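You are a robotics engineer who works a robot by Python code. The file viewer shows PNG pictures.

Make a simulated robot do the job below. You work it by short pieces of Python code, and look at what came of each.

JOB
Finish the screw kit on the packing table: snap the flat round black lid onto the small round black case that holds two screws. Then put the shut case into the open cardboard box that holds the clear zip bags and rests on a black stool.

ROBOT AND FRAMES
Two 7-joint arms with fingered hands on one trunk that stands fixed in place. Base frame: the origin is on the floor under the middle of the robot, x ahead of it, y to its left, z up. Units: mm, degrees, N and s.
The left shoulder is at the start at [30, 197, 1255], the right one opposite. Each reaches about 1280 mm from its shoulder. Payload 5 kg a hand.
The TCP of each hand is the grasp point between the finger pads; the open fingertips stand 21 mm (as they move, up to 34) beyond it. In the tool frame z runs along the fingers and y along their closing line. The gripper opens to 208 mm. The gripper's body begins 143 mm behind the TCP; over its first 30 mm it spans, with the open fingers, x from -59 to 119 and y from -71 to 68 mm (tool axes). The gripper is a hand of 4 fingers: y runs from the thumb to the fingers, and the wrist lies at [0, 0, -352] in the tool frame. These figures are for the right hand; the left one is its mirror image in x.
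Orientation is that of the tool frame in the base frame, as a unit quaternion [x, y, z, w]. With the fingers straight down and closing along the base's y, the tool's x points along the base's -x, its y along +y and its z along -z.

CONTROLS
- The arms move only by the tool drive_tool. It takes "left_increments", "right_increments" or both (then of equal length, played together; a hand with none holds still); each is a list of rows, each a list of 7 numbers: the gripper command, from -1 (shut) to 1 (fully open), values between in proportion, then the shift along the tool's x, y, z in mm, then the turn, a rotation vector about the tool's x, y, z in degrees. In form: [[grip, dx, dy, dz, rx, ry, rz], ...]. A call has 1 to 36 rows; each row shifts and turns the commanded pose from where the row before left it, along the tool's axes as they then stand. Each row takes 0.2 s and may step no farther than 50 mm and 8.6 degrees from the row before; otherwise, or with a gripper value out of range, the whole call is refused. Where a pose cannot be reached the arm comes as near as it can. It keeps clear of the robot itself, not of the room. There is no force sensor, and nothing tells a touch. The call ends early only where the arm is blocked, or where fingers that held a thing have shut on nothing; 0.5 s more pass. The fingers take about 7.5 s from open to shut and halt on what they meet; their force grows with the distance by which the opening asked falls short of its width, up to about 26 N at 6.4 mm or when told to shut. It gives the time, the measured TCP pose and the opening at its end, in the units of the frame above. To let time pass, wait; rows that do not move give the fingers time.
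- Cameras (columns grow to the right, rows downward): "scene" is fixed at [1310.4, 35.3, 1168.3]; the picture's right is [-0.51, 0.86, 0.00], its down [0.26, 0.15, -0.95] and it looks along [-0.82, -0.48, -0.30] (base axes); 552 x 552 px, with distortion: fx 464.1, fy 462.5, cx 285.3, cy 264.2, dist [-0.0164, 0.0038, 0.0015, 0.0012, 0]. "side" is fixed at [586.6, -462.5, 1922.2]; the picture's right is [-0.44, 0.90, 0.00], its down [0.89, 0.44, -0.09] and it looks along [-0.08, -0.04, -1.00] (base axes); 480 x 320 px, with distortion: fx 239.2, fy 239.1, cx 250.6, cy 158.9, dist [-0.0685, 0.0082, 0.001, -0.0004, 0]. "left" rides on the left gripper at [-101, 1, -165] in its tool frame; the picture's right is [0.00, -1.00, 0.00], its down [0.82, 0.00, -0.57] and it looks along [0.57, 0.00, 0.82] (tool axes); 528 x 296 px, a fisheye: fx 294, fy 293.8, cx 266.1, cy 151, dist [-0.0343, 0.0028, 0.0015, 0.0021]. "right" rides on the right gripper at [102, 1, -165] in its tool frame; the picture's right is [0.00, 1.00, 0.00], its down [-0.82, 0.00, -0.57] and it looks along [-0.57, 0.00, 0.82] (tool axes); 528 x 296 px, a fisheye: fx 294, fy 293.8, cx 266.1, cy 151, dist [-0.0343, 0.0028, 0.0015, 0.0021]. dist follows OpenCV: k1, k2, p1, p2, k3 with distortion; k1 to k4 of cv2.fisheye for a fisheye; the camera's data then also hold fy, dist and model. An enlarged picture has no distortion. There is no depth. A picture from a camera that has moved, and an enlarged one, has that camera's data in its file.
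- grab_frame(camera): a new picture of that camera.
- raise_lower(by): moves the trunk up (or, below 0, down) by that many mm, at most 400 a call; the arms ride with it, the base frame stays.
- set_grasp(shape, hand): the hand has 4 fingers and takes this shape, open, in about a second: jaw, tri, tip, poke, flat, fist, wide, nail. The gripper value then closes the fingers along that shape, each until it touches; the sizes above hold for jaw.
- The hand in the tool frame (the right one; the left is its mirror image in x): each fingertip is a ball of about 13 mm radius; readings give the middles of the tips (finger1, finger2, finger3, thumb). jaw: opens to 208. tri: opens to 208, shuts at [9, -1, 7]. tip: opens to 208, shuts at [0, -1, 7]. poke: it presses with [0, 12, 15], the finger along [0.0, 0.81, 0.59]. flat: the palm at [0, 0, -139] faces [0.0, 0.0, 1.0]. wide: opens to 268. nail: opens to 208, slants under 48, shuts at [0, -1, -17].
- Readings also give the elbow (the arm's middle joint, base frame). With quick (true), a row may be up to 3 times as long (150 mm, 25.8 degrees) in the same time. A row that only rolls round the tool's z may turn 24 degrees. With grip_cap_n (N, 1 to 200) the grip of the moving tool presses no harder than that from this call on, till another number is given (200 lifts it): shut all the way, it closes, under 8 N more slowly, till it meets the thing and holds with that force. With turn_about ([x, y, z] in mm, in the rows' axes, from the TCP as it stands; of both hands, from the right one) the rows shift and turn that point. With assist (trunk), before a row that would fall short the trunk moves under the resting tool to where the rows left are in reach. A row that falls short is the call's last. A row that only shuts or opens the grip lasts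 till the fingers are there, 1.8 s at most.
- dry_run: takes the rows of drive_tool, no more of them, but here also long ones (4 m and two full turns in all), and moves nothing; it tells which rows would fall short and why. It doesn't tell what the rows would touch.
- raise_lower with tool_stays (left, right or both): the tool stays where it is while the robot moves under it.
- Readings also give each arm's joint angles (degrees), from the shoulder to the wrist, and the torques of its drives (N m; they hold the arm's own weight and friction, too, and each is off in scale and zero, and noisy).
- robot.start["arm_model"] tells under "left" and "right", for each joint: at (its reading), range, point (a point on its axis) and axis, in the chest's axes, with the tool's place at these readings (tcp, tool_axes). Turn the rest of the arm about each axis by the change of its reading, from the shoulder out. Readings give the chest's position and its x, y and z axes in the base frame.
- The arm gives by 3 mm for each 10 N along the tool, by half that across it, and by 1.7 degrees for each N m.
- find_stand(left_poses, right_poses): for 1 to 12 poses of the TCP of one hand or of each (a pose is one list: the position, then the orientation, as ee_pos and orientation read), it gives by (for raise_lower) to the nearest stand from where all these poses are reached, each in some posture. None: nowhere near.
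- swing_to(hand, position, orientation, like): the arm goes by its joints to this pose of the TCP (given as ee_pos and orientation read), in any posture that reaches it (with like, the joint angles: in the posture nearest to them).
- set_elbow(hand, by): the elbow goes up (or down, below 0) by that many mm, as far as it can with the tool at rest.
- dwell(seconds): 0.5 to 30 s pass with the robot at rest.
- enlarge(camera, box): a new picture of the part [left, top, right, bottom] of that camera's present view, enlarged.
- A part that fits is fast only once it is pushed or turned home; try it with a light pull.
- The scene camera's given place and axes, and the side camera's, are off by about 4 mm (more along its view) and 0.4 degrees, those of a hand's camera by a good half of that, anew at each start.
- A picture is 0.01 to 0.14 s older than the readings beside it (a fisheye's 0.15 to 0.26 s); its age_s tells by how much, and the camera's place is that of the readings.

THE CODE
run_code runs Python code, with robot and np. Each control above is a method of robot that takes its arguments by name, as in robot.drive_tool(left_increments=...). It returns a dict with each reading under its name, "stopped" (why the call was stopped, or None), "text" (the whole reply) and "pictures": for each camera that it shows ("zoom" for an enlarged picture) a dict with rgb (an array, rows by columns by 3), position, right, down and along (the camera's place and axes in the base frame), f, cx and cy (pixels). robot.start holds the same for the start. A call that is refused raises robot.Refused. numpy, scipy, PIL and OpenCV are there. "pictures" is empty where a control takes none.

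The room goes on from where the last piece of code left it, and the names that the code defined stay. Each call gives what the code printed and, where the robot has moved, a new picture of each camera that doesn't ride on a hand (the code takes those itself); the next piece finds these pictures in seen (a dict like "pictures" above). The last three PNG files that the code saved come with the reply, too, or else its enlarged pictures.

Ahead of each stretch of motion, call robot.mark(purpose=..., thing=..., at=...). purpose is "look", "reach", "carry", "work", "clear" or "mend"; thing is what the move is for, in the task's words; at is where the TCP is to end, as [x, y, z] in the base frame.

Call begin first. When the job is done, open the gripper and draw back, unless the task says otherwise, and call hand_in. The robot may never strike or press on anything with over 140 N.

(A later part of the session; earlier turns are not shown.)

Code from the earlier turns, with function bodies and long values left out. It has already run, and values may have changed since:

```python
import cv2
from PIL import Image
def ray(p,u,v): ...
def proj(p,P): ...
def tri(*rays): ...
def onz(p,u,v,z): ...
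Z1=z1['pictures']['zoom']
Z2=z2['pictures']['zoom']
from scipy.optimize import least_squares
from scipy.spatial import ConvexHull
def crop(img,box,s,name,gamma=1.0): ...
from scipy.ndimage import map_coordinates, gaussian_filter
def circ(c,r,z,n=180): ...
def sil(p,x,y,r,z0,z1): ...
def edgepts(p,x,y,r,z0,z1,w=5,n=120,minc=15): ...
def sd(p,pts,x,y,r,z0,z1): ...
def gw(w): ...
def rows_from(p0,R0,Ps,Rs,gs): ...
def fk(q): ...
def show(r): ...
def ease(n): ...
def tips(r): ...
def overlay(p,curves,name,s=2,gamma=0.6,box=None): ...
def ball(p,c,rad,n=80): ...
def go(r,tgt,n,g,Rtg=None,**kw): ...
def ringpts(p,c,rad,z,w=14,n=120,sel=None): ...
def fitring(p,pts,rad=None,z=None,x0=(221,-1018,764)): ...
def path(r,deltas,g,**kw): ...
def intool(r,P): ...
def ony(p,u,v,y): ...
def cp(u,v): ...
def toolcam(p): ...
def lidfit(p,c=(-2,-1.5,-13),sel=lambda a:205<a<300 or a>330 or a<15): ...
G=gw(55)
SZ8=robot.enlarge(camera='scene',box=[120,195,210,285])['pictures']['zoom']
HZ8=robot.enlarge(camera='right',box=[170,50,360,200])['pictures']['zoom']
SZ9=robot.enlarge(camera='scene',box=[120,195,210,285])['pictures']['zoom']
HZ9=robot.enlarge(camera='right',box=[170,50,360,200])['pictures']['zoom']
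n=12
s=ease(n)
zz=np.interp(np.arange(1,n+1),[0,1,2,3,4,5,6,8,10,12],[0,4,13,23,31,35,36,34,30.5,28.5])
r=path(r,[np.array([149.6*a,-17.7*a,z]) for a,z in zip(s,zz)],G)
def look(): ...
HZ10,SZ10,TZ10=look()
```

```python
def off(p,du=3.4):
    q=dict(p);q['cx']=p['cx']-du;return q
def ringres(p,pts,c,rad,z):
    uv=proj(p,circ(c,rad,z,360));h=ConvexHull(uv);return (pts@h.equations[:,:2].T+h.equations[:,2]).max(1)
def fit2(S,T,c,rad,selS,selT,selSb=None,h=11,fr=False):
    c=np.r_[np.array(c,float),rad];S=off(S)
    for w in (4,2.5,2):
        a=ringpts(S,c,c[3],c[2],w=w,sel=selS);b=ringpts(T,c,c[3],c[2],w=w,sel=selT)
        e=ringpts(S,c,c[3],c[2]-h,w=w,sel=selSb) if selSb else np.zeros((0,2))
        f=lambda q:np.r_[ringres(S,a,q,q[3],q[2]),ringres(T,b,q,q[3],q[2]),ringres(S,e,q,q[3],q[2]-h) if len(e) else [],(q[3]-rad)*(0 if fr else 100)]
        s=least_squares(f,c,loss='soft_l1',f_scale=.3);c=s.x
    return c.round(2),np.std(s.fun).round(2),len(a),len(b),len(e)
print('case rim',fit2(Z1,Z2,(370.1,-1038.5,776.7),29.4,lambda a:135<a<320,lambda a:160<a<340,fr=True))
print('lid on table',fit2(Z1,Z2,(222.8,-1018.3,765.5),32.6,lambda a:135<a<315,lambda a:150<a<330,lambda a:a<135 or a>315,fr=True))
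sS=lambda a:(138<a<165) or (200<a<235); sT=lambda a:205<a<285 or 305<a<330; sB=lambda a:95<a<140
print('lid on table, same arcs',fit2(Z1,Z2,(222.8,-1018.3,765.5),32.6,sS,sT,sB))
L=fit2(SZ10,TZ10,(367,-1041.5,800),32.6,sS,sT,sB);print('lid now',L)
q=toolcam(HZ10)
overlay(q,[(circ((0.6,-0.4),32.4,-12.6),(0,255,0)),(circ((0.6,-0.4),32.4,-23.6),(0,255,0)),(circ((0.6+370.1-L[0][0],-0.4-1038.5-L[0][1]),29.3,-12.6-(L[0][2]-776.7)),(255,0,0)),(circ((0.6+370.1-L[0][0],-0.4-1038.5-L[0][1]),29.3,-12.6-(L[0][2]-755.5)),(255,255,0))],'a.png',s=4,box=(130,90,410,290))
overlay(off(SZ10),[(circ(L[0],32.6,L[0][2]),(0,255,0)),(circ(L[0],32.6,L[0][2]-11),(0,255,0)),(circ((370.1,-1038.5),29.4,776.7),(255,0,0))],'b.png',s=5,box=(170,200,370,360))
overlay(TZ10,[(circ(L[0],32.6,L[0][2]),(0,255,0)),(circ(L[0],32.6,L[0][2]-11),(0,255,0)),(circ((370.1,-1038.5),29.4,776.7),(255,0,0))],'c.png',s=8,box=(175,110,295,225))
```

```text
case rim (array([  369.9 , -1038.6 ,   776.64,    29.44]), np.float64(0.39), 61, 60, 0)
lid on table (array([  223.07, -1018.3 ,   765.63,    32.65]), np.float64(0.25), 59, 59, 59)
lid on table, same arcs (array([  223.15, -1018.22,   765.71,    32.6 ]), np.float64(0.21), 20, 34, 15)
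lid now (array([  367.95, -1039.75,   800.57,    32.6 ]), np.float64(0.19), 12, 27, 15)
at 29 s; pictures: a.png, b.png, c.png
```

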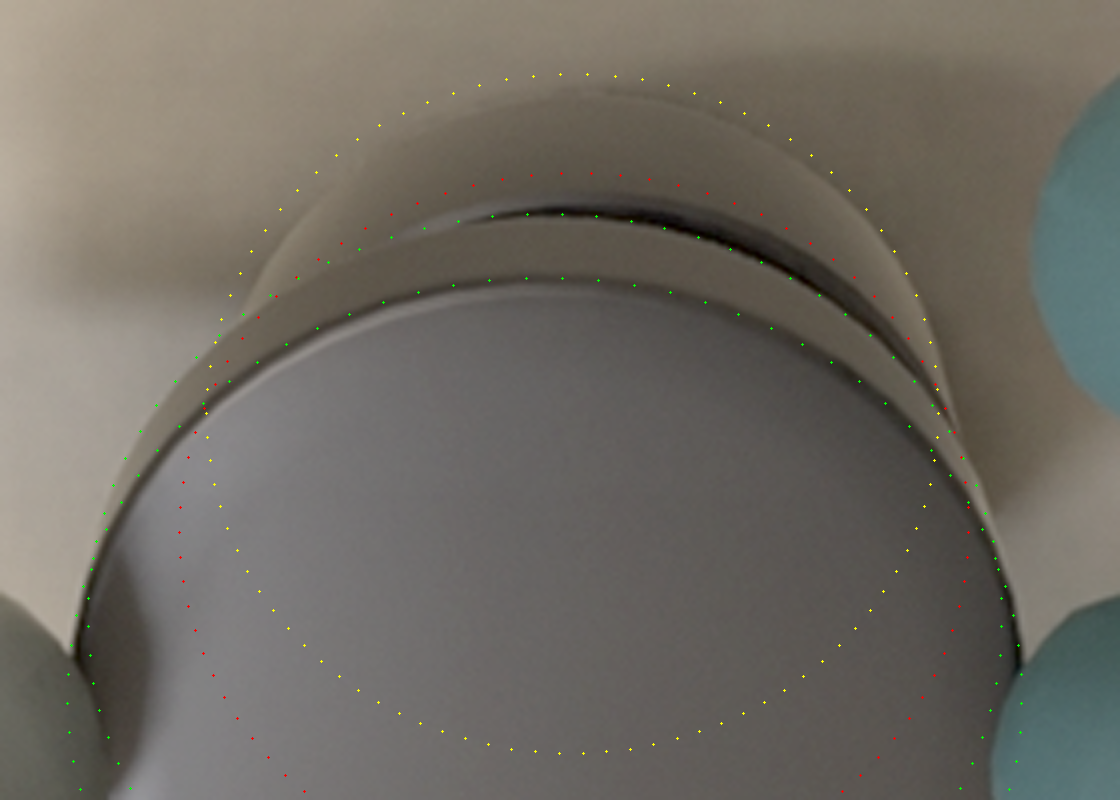

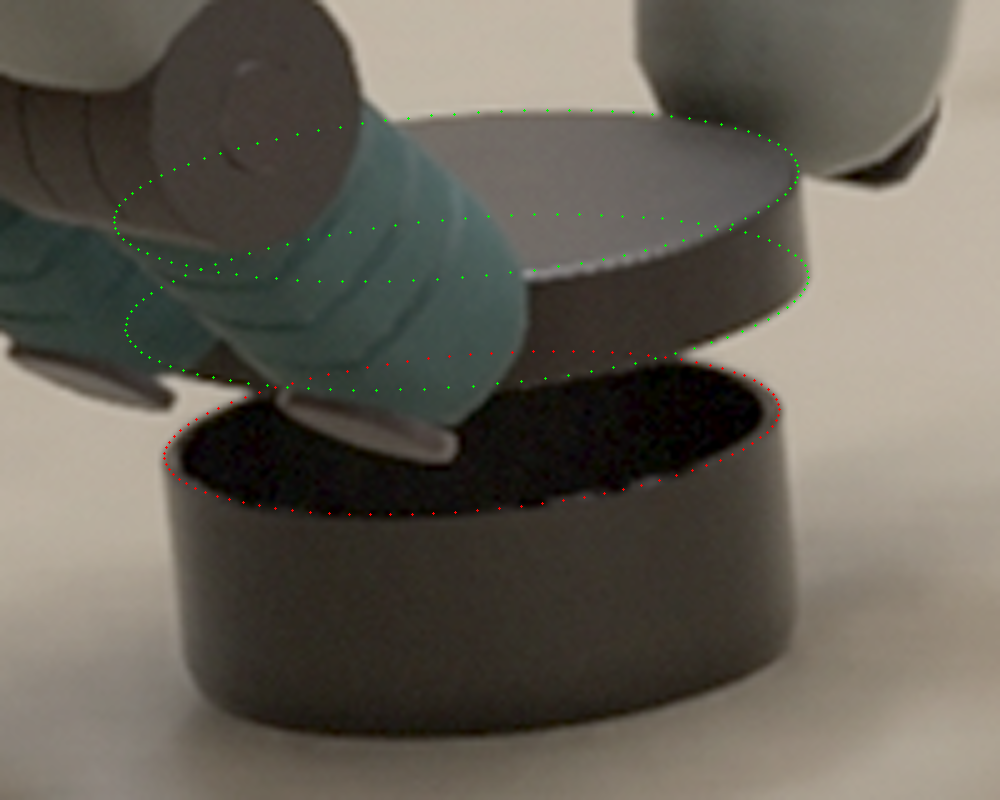

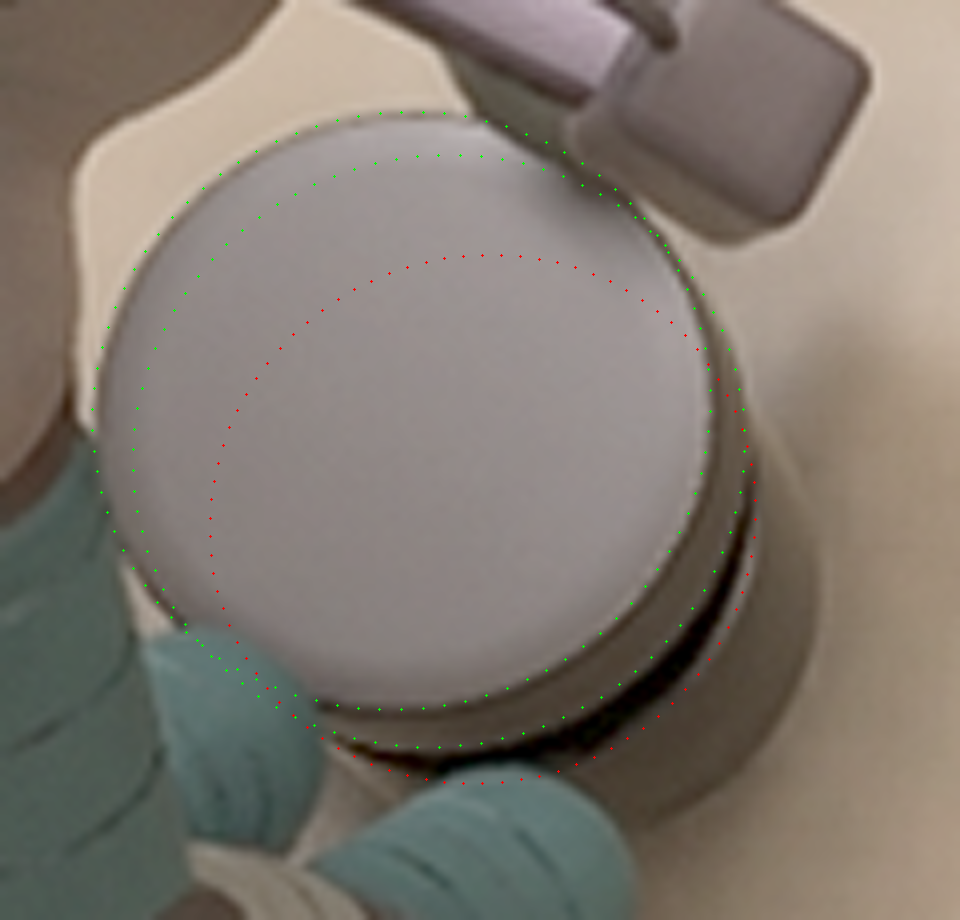

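```python
robot.mark(purpose='carry',thing='flat round black lid',at=[369.6,-1041,798.5])
r=path(r,[np.array([2.4*a,0.7*a,-11*b]) for a,b in zip((.4,.85,1,1),ease(4))],G);show(r);r11=r
HZ11,SZ11,TZ11=look();lh=lidfit(HZ11,c=(0,0,-12),sel=lambda a:200<a<340);print(lh)
L=fit2(SZ11,TZ11,(370,-1039,789.5),32.6,sS,sT,None);print('lid now',L)
def ovl(H,S,T,L,lh):
    q=toolcam(H);c=lh[0];L=L[0]
    overlay(q,[(circ(c,32.4,c[2]),(0,255,0)),(circ(c,32.4,c[2]-11),(0,255,0)),(circ(c,29,c[2]-(L[2]-756.5)),(255,255,0))],'a.png',s=4,box=(130,90,410,390))
    overlay(off(S),[(circ(L,32.6,L[2]),(0,255,0)),(circ(L,32.6,L[2]-11),(0,255,0)),(circ((370.1,-1038.5),29.4,776.7),(255,0,0))],'b.png',s=5,box=(170,200,370,360))
    overlay(T,[(circ(L,32.6,L[2]),(0,255,0)),(circ(L,32.6,L[2]-11),(0,255,0)),(circ((370.1,-1038.5),29.4,776.7),(255,0,0))],'c.png',s=8,box=(175,110,295,225))
ovl(HZ11,SZ11,TZ11,L,lh)
```

```text
stopped None t 30.2
right_ee_pos [370.2, -1039.1, 798.6]
right_orientation [0.707, 0.708, 0.002, 0.002]
right_width 60.2
right_fingertips [[36.8, 41.9, 8.5], [0.0, 41.8, 8.8], [-37.3, 41.7, 7.7], [-0.8, -45.9, 5.9]]
right_joint angles [52.4, 60.6, -54.6, 35.4, 42.8, 76.1, -80.8]
right_joint torques [-8.68, -70.1, -8.85, -14.95, 0.14, 0.1, 0.01]
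right_elbow [261.2, -609.2, 1228.1]
chest position [4.3, -4.4, 1153.3]
tips base [[412.1, -1002.2, 790.3], [412.0, -1039.0, 790.0], [412.0, -1076.3, 791.1], [324.3, -1040.0, 792.4]]
rot err (base) [ 0.   -0.32  0.08]
(array([  0.59,  -0.4 , -12.59]), np.float64(0.03), 47)
lid now (array([  370.65, -1038.42,   788.75,    32.6 ]), np.float64(0.12), 12, 26, 0)
at 30 s; pictures: scene, side, a.png, b.png, c.png
```

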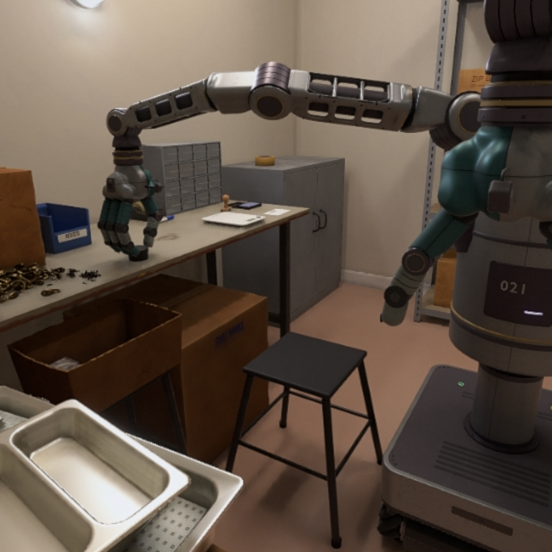

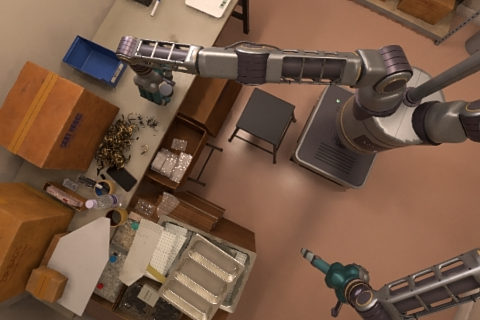

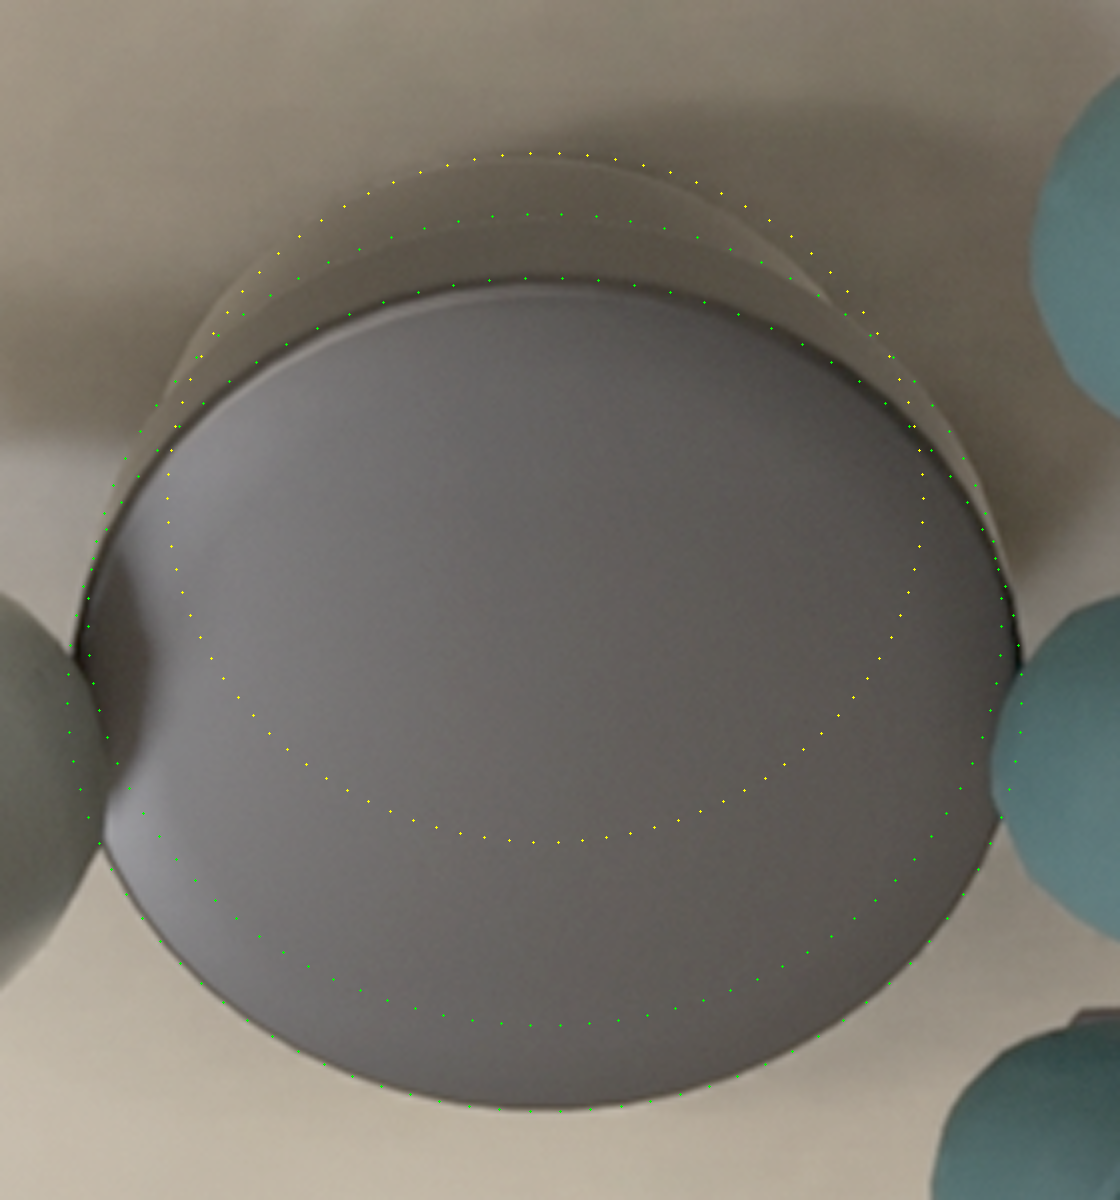

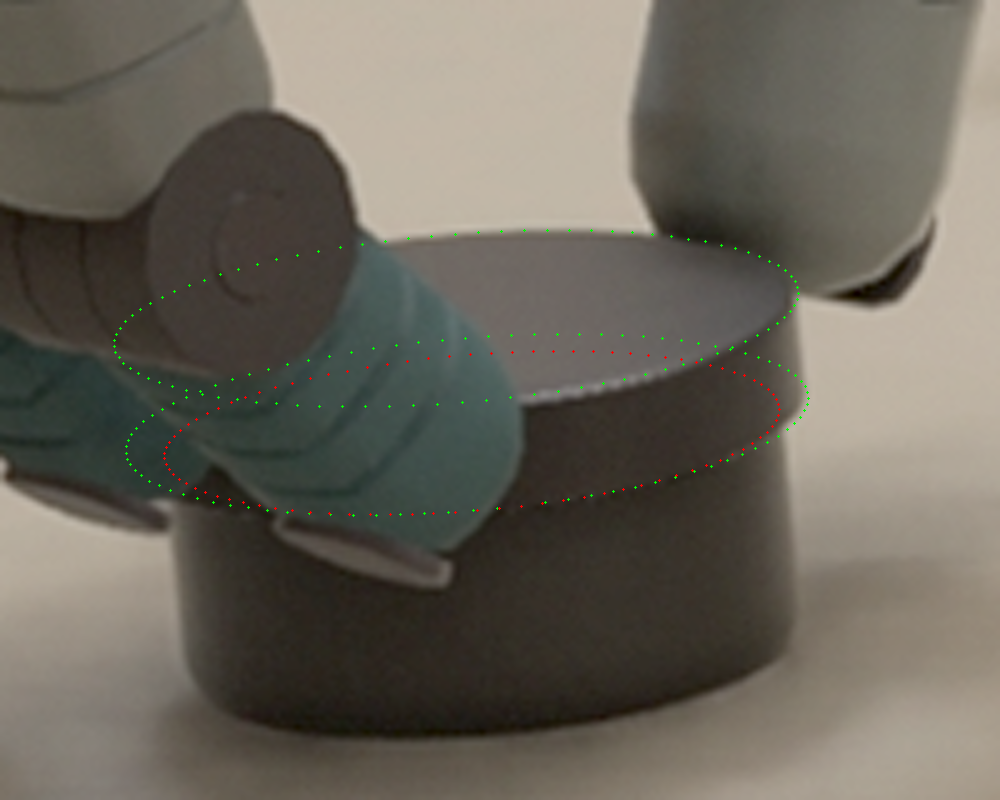

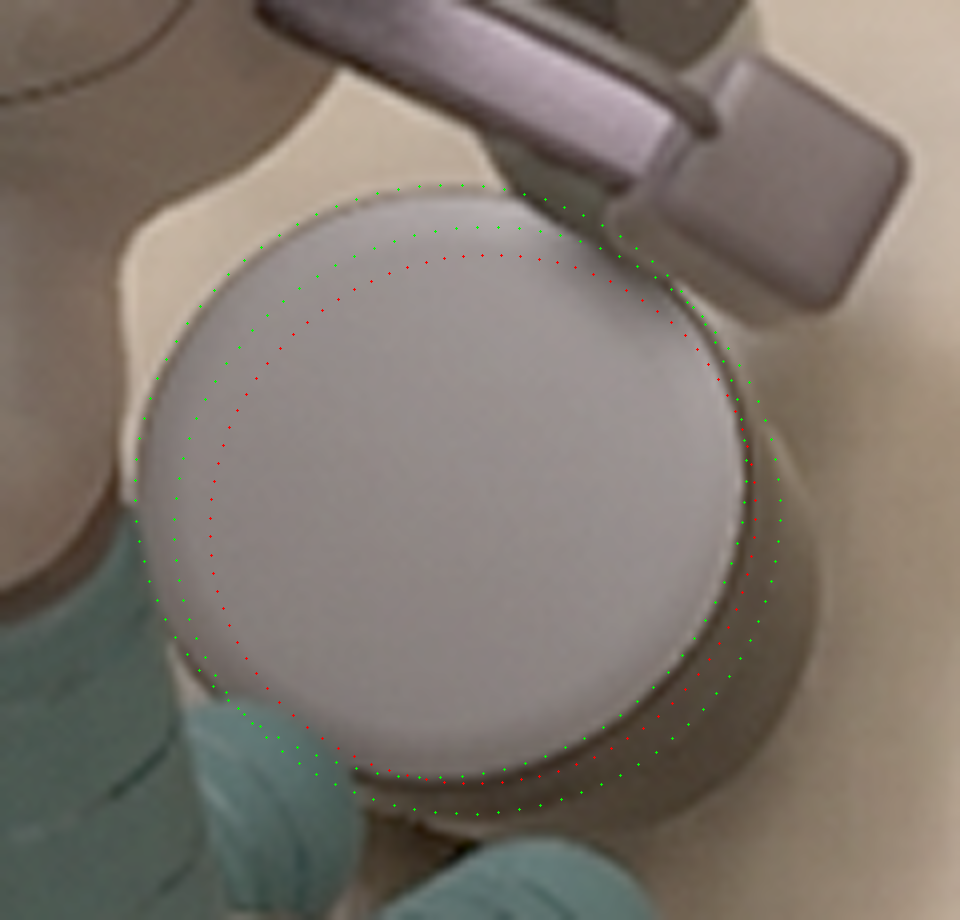

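```python
robot.mark(purpose='carry',thing='flat round black lid',at=[369.5,-1039.2,788])
r=path(r,[np.array([-0.7,-0.1,z]) for z in (-0.5,-2.5,-5,-7.5,-9.5,-10.5)],G);show(r);r12=r
HZ12,SZ12,TZ12=look();lh=lidfit(HZ12,c=(0,0,-11),sel=lambda a:200<a<340);print(lh)
L=fit2(SZ12,TZ12,(370,-1038.5,780),32.6,sS,lambda a:215<a<285 or 305<a<330,None);print('lid now',L)
ovl(HZ12,SZ12,TZ12,L,lh)
```

```text
stopped None t 31.9
right_ee_pos [368.4, -1040.4, 789.1]
right_orientation [0.707, 0.708, 0.0, 0.002]
right_width 59.3
right_fingertips [[36.8, 41.4, 8.5], [-0.4, 43.2, 8.5], [-36.5, 39.6, 7.6], [-0.8, -45.9, 5.9]]
right_joint angles [52.7, 61.2, -54.3, 35.4, 42.7, 75.5, -80.8]
right_joint torques [-7.39, -66.73, -8.5, -14.3, -0.02, -0.06, 0.02]
right_elbow [264.2, -610.9, 1223.7]
chest position [4.1, -3.9, 1153.3]
tips base [[409.8, -1003.6, 780.6], [411.6, -1040.8, 780.7], [408.1, -1076.9, 781.7], [322.5, -1041.3, 783.1]]
rot err (base) [-0.16 -0.16  0.08]
(array([ -0.37,  -6.68, -14.55]), np.float64(0.26), 47)
lid now (array([  368.95, -1041.65,   780.58,    32.6 ]), np.float64(0.55), 4, 23, 0)
at 32 s; pictures: scene, side, a.png, b.png, c.png
```

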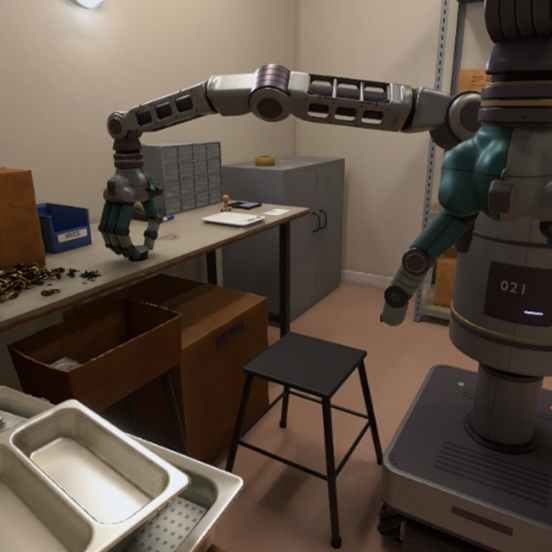

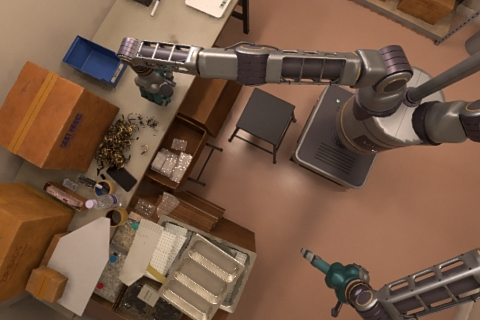

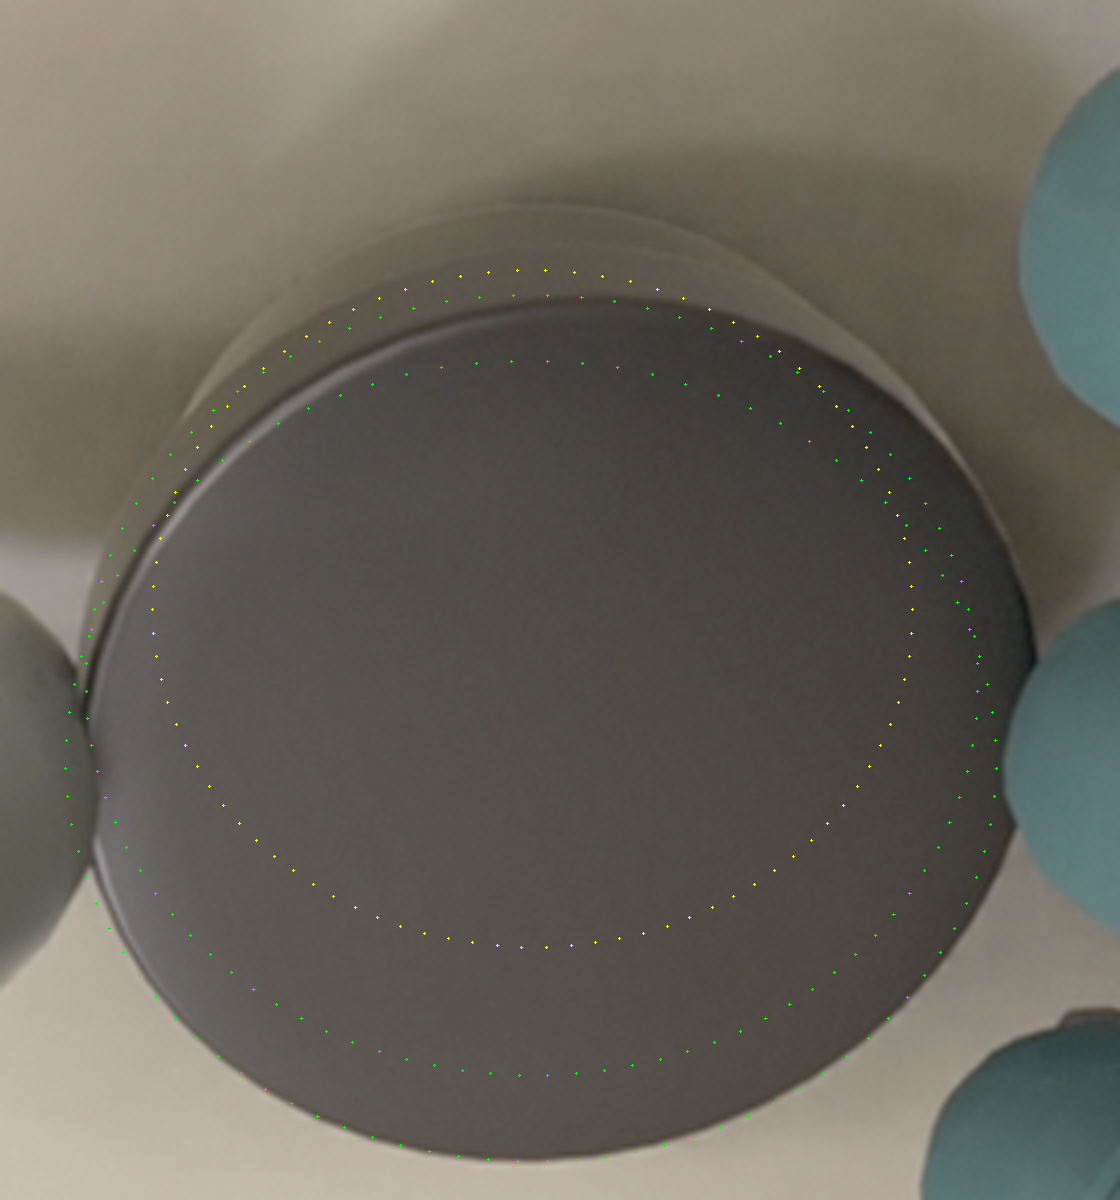

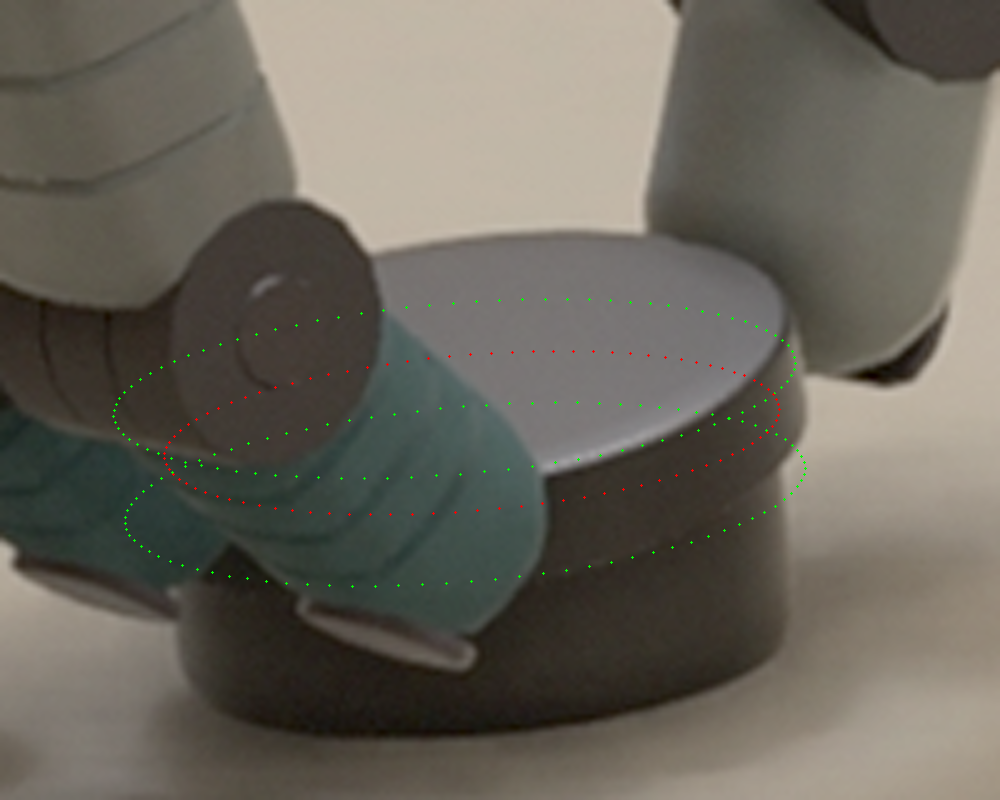

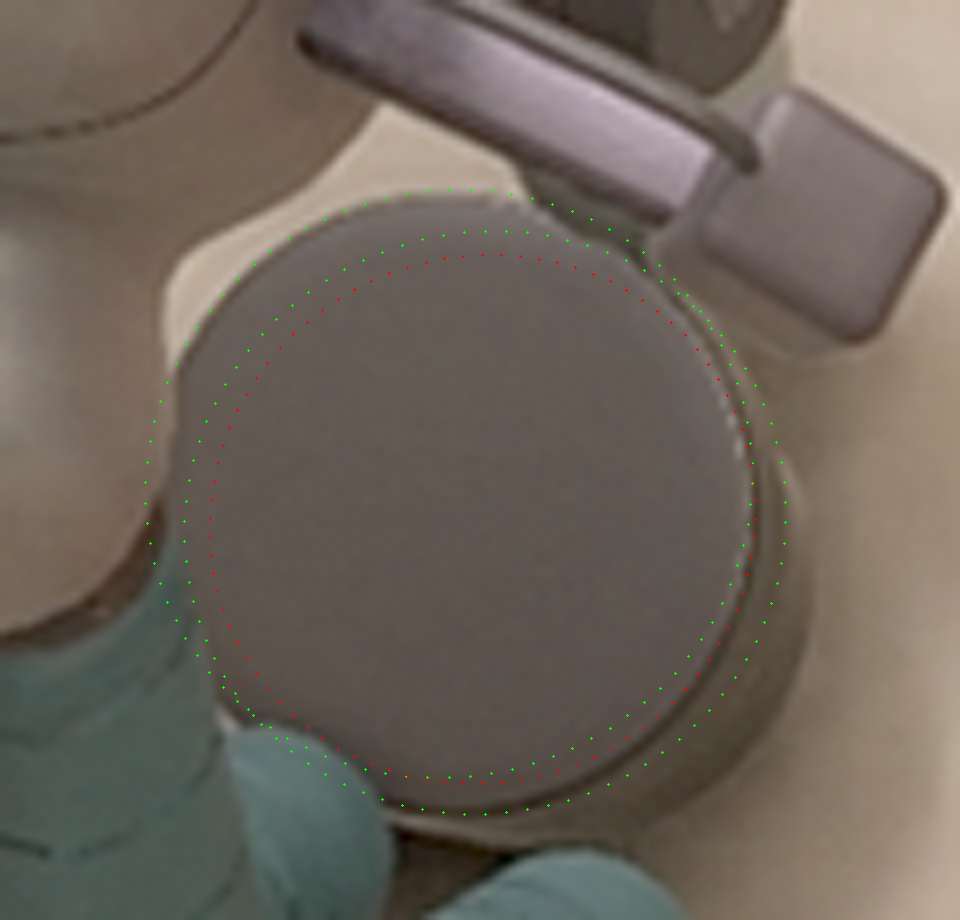

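```python
def tcirc(q,rad,dz=0,n=120):
    # q: x,y,z of top centre, slope angles (deg): rise toward +x, rise toward +y
    nrm=np.array([-np.tan(np.radians(q[3])),-np.tan(np.radians(q[4])),1]);nrm/=np.linalg.norm(nrm)
    a=np.cross([0,1,0],nrm);a/=np.linalg.norm(a);b=np.cross(nrm,a);t=np.linspace(0,2*np.pi,n,endpoint=False)[:,None]
    return np.array(q[:3])+dz*nrm+rad*(a*np.cos(t)+b*np.sin(t))
def hres(p,pts,C):
    h=ConvexHull(proj(p,C));return (pts@h.equations[:,:2].T+h.equations[:,2]).max(1)
def un(pts,s,box): return (np.array(pts,float)+.5)/s-.5+box[:2]
pS=un([(400,253),(470,239),(560,231),(640,234),(720,251),(770,281),(787,315),(765,365),(700,421),(620,456),(560,472)],5,(170,200))
pSb=un([(806,415),(790,455),(740,497),(680,535),(600,563)],5,(170,200))
pT=un([(178,372),(215,310),(280,248),(350,210),(430,192),(500,197),(700,335),(740,410),(757,500),(740,610),(680,715),(600,778),(500,808),(420,806)],8,(175,110))
pH=un([(86,700),(110,600),(170,495),(260,408),(400,328),(500,301),(600,294),(700,303),(800,335),(900,398),(980,495),(1025,600),(1000,865),(940,960),(850,1052),(720,1127),(520,1162),(350,1133),(220,1055),(130,945)],4,(130,90))
S=off(SZ12)
f=lambda q:np.r_[hres(S,pS,tcirc(q,32.5)),hres(S,pSb,tcirc(q,32.5,-10.7)),hres(TZ12,pT,tcirc(q,32.5))]
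s=least_squares(f,[370,-1039,784,-5,-3],loss='soft_l1',f_scale=.4);print(s.x.round(2),np.std(s.fun));Lq=s.x
q=toolcam(HZ12)
s=least_squares(lambda x:hres(q,pH,tcirc(x,32.4)),[1,-1,-9,-5,-3]);print(s.x.round(2),np.std(s.fun));Hq=s.x
def casefit(S,c=(370,-1039)):
    S=off(S);pts=edgepts(S,c[0],c[1],29.3,754.3,776.7,w=4,n=240,minc=6)
    vmid=proj(S,[c[0],c[1],764])[0,1];pts=pts[pts[:,1]>vmid]
    pts=pts[(pts[:,1]>vmid+16)|(pts[:,0]>proj(S,[c[0],c[1],764])[0,0])]
    s=least_squares(lambda q:sd(S,pts,q[0],q[1],29.3,754.3,776.7),c,loss='soft_l1',f_scale=.3);return s.x.round(2),len(pts)
for S_ in (Z1,SZ10,SZ11,SZ12): print(casefit(S_))
overlay(S,[(tcirc(Lq,32.5),(0,255,0)),(tcirc(Lq,32.5,-10.7),(0,255,0))],'b.png',s=5,box=(170,200,370,360),gamma=.4)
overlay(q,[(tcirc(Hq,32.4),(0,255,0)),(tcirc(Hq,32.4,-10.5),(0,255,0))],'a.png',s=3,box=(100,90,440,420))
```

```text
[  371.55 -1038.75   783.78    -9.01    -2.17] 0.4334259577515809
[ 2.17 -0.7  -9.03 -8.12 -3.75] 0.34961034536314317
(array([  371.3 , -1037.33]), 105)
(array([  371.7 , -1036.78]), 105)
(array([  371.8 , -1036.74]), 104)
(array([  372.11, -1037.44]), 102)
at 32 s; pictures: b.png, a.png
```

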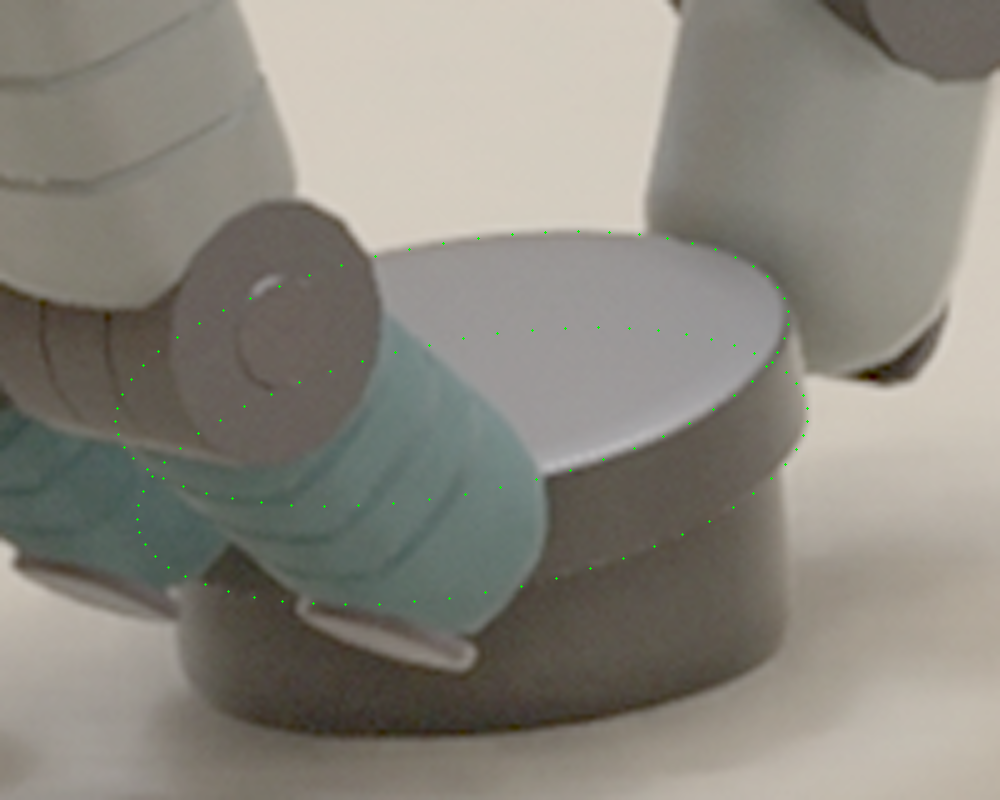

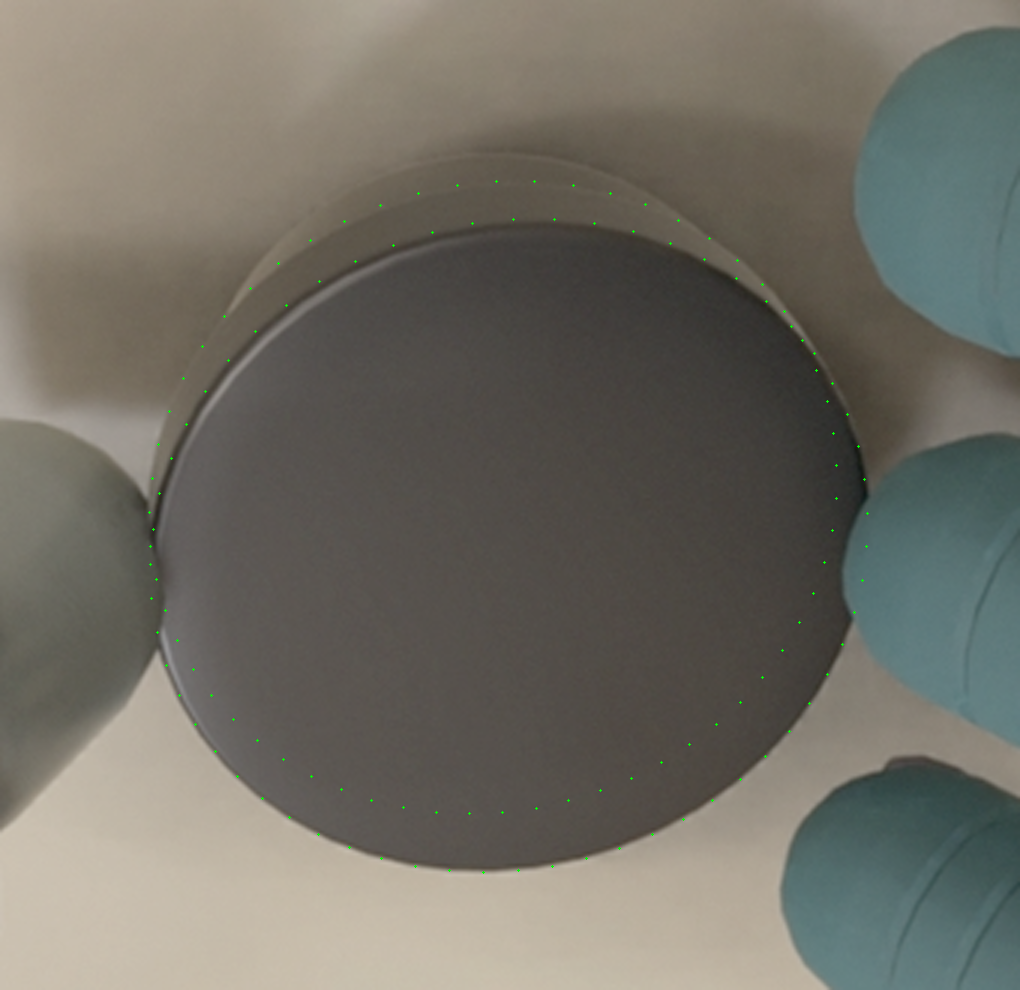

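```python
def stretch(img,box,s,name,lo=None,hi=None):
    a=img[box[1]:box[3],box[0]:box[2]].astype(float);a=gaussian_filter(a,(.6,.6,0))
    lo=np.percentile(a,1) if lo is None else lo;hi=np.percentile(a,90) if hi is None else hi
    a=(np.clip((a-lo)/(hi-lo),0,1)**.8*255).astype(np.uint8)
    Image.fromarray(cv2.resize(a,None,fx=s,fy=s,interpolation=cv2.INTER_CUBIC)).save(name)
hz=robot.enlarge(camera='right',box=[205,65,325,185])['pictures']['zoom'];HZ12b=hz
stretch(hz['rgb'],(0,0,528,330),3,'a.png',hi=110)
sz=robot.enlarge(camera='scene',box=[120,235,160,275])['pictures']['zoom']
stretch(sz['rgb'],(0,0,552,552),2,'b.png',lo=0,hi=70)
lz=robot.grab_frame(camera='left')['pictures']['left'];print(proj(lz,[370,-1039,770]))
```

```text
[[571.82891284 216.59540653]]
at 32 s; pictures: a.png, b.png
```

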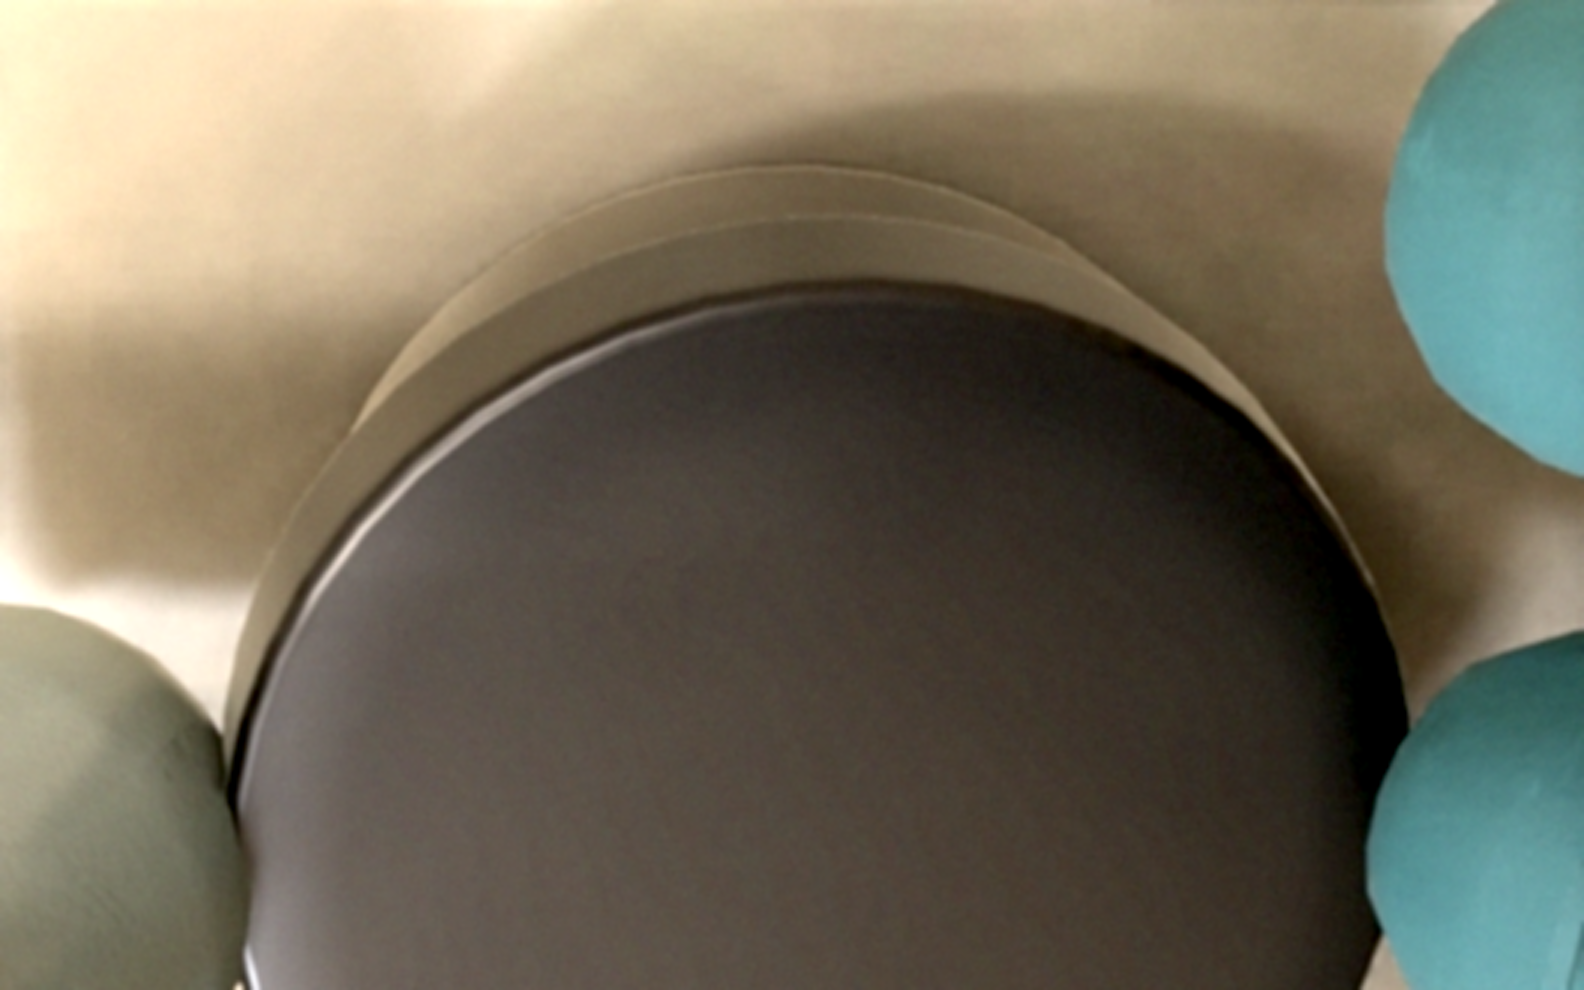

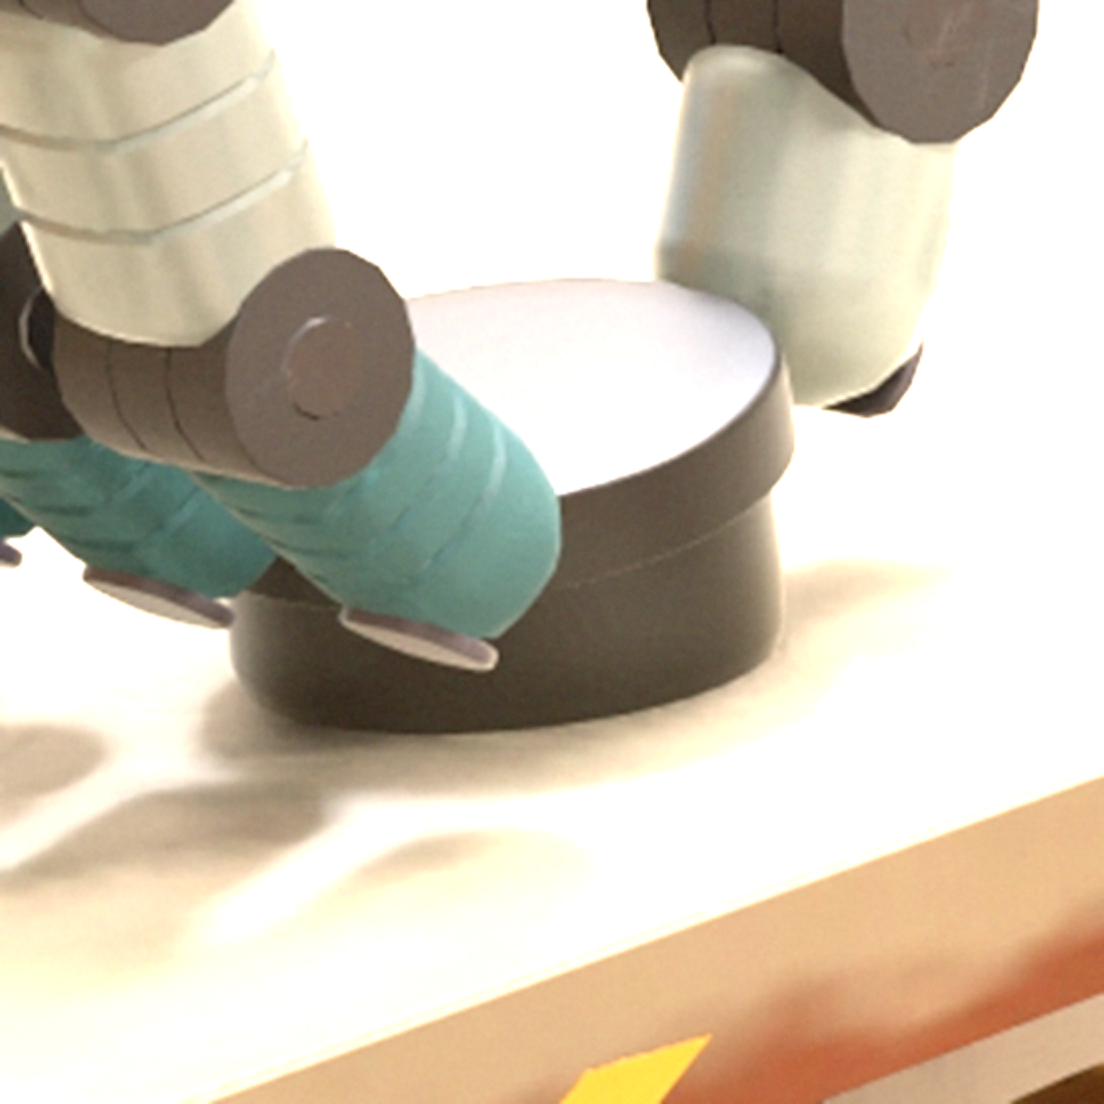

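```python
q=toolcam(HZ12b)
pc_=un([(362,410),(400,350),(450,298),(520,245),(600,203),(690,175),(790,165),(880,172),(970,197),(1050,238)],3,(0,0))
pl_=un([(228,690),(245,610),(290,520),(350,435),(450,342),(560,273),(680,231),(790,216),(900,219),(1000,238),(1100,277),(1200,348),(1290,448)],3,(0,0))
for z in (-35,-36.5,-38): print(z,fitring(q,pc_,z=z,x0=(0,0,0)))
s=least_squares(lambda x:np.r_[hres(toolcam(HZ12),pH,tcirc(x,32.4)),hres(q,pl_,tcirc(x,x[6],-x[5]))],list(Hq)+[10.5,32.4]);print(s.x.round(2),np.std(s.fun),tcirc(s.x,32.4,-s.x[5]).mean(0))
```

```text
-35 (array([ 0.11, -0.03, 28.43]), np.float64(0.08))
-36.5 (array([ 0.1 , -0.8 , 28.65]), np.float64(0.08))
-38 (array([ 0.1 , -1.57, 28.86]), np.float64(0.08))
[ 2.14 -0.7  -9.02 -8.16 -3.76  9.05 32.65] 0.39237455658968284 [  0.85544897  -1.28994253 -17.95159055]
at 32 s; pictures: none, as the robot has not moved
```

```python
robot.mark(purpose='work',thing='flat round black lid',at=[367.5,-1040,785])
r=path(r,[np.array(v) for v in ([-0.8,0,0],[-1.5,0,0],[-1.7,0,-1],[-1.7,0,-2],[-1.7,0,-3])],G);show(r);r13=r
HZ13,SZ13,TZ13=look()
def tpts(p,C,w,sel=None,minc=6):
    g=p['rgb'].astype(float).mean(2);uv=proj(p,C);cen=uv.mean(0);out=[];n=len(uv)
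    for i,q in enumerate(uv):
        if sel is not None and not sel(360*i/n): continue
        tg=uv[(i+1)%n]-uv[i-1];nn=np.array([tg[1],-tg[0]]);nn/=np.linalg.norm(nn)
        if nn@(q-cen)<0: nn=-nn
        t=np.arange(-w,w+.01,.1)
        v=map_coordinates(g,[q[1]+t*nn[1],q[0]+t*nn[0]],order=1,mode='nearest')
        dv=gaussian_filter(np.gradient(v,t),5);j=np.argmax(dv)
        if dv[j]>minc: out.append(q+t[j]*nn)
    return np.array(out)
def tfit(H,x0,sel=lambda a:20<a<160 or 200<a<340):
    q=toolcam(H);x=np.array(x0,float)
    for w in (10,6,3):
        pts=tpts(q,tcirc(x,32.4),w,sel)
        s=least_squares(lambda x:hres(q,pts,tcirc(x,32.4,n=240)),x,loss='cauchy',f_scale=w/5);x=s.x
    return x.round(2),np.std(s.fun).round(2),len(pts)
print(tfit(HZ11,[.6,-.4,-12.6,0,0]),tfit(HZ12,Hq),tfit(HZ13,Hq))
```

```text
stopped None t 33.1
right_ee_pos [368.3, -1039.7, 788.1]
right_orientation [0.705, 0.709, 0.002, 0.003]
right_width 59.3
right_fingertips [[36.8, 41.4, 8.5], [-0.4, 43.2, 8.5], [-36.5, 39.6, 7.6], [-0.8, -45.9, 5.9]]
right_joint angles [52.5, 61.6, -55.9, 35.5, 44.6, 75.6, -81.5]
right_joint torques [-7.05, -65.62, -8.56, -13.24, -0.1, -0.16, 0.07]
right_elbow [264.9, -610.3, 1222.5]
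chest position [3.9, -3.1, 1152.1]
tips base [[409.6, -1002.7, 779.8], [411.6, -1039.9, 779.9], [408.2, -1076.0, 780.8], [322.4, -1040.8, 781.9]]
rot err (base) [-0.08 -0.41  0.32]
(array([  0.76,  -0.09, -12.36,  -0.58,  -0.37]), np.float64(0.12), 86) (array([  2.81,  -1.08,  -8.52, -10.14,  -1.56]), np.float64(1.06), 89) (array([ 2.64, -1.24, -7.48, -9.69, -1.21]), np.float64(0.82), 84)
at 33 s; pictures: scene, side, a.png, b.png, c.png
```

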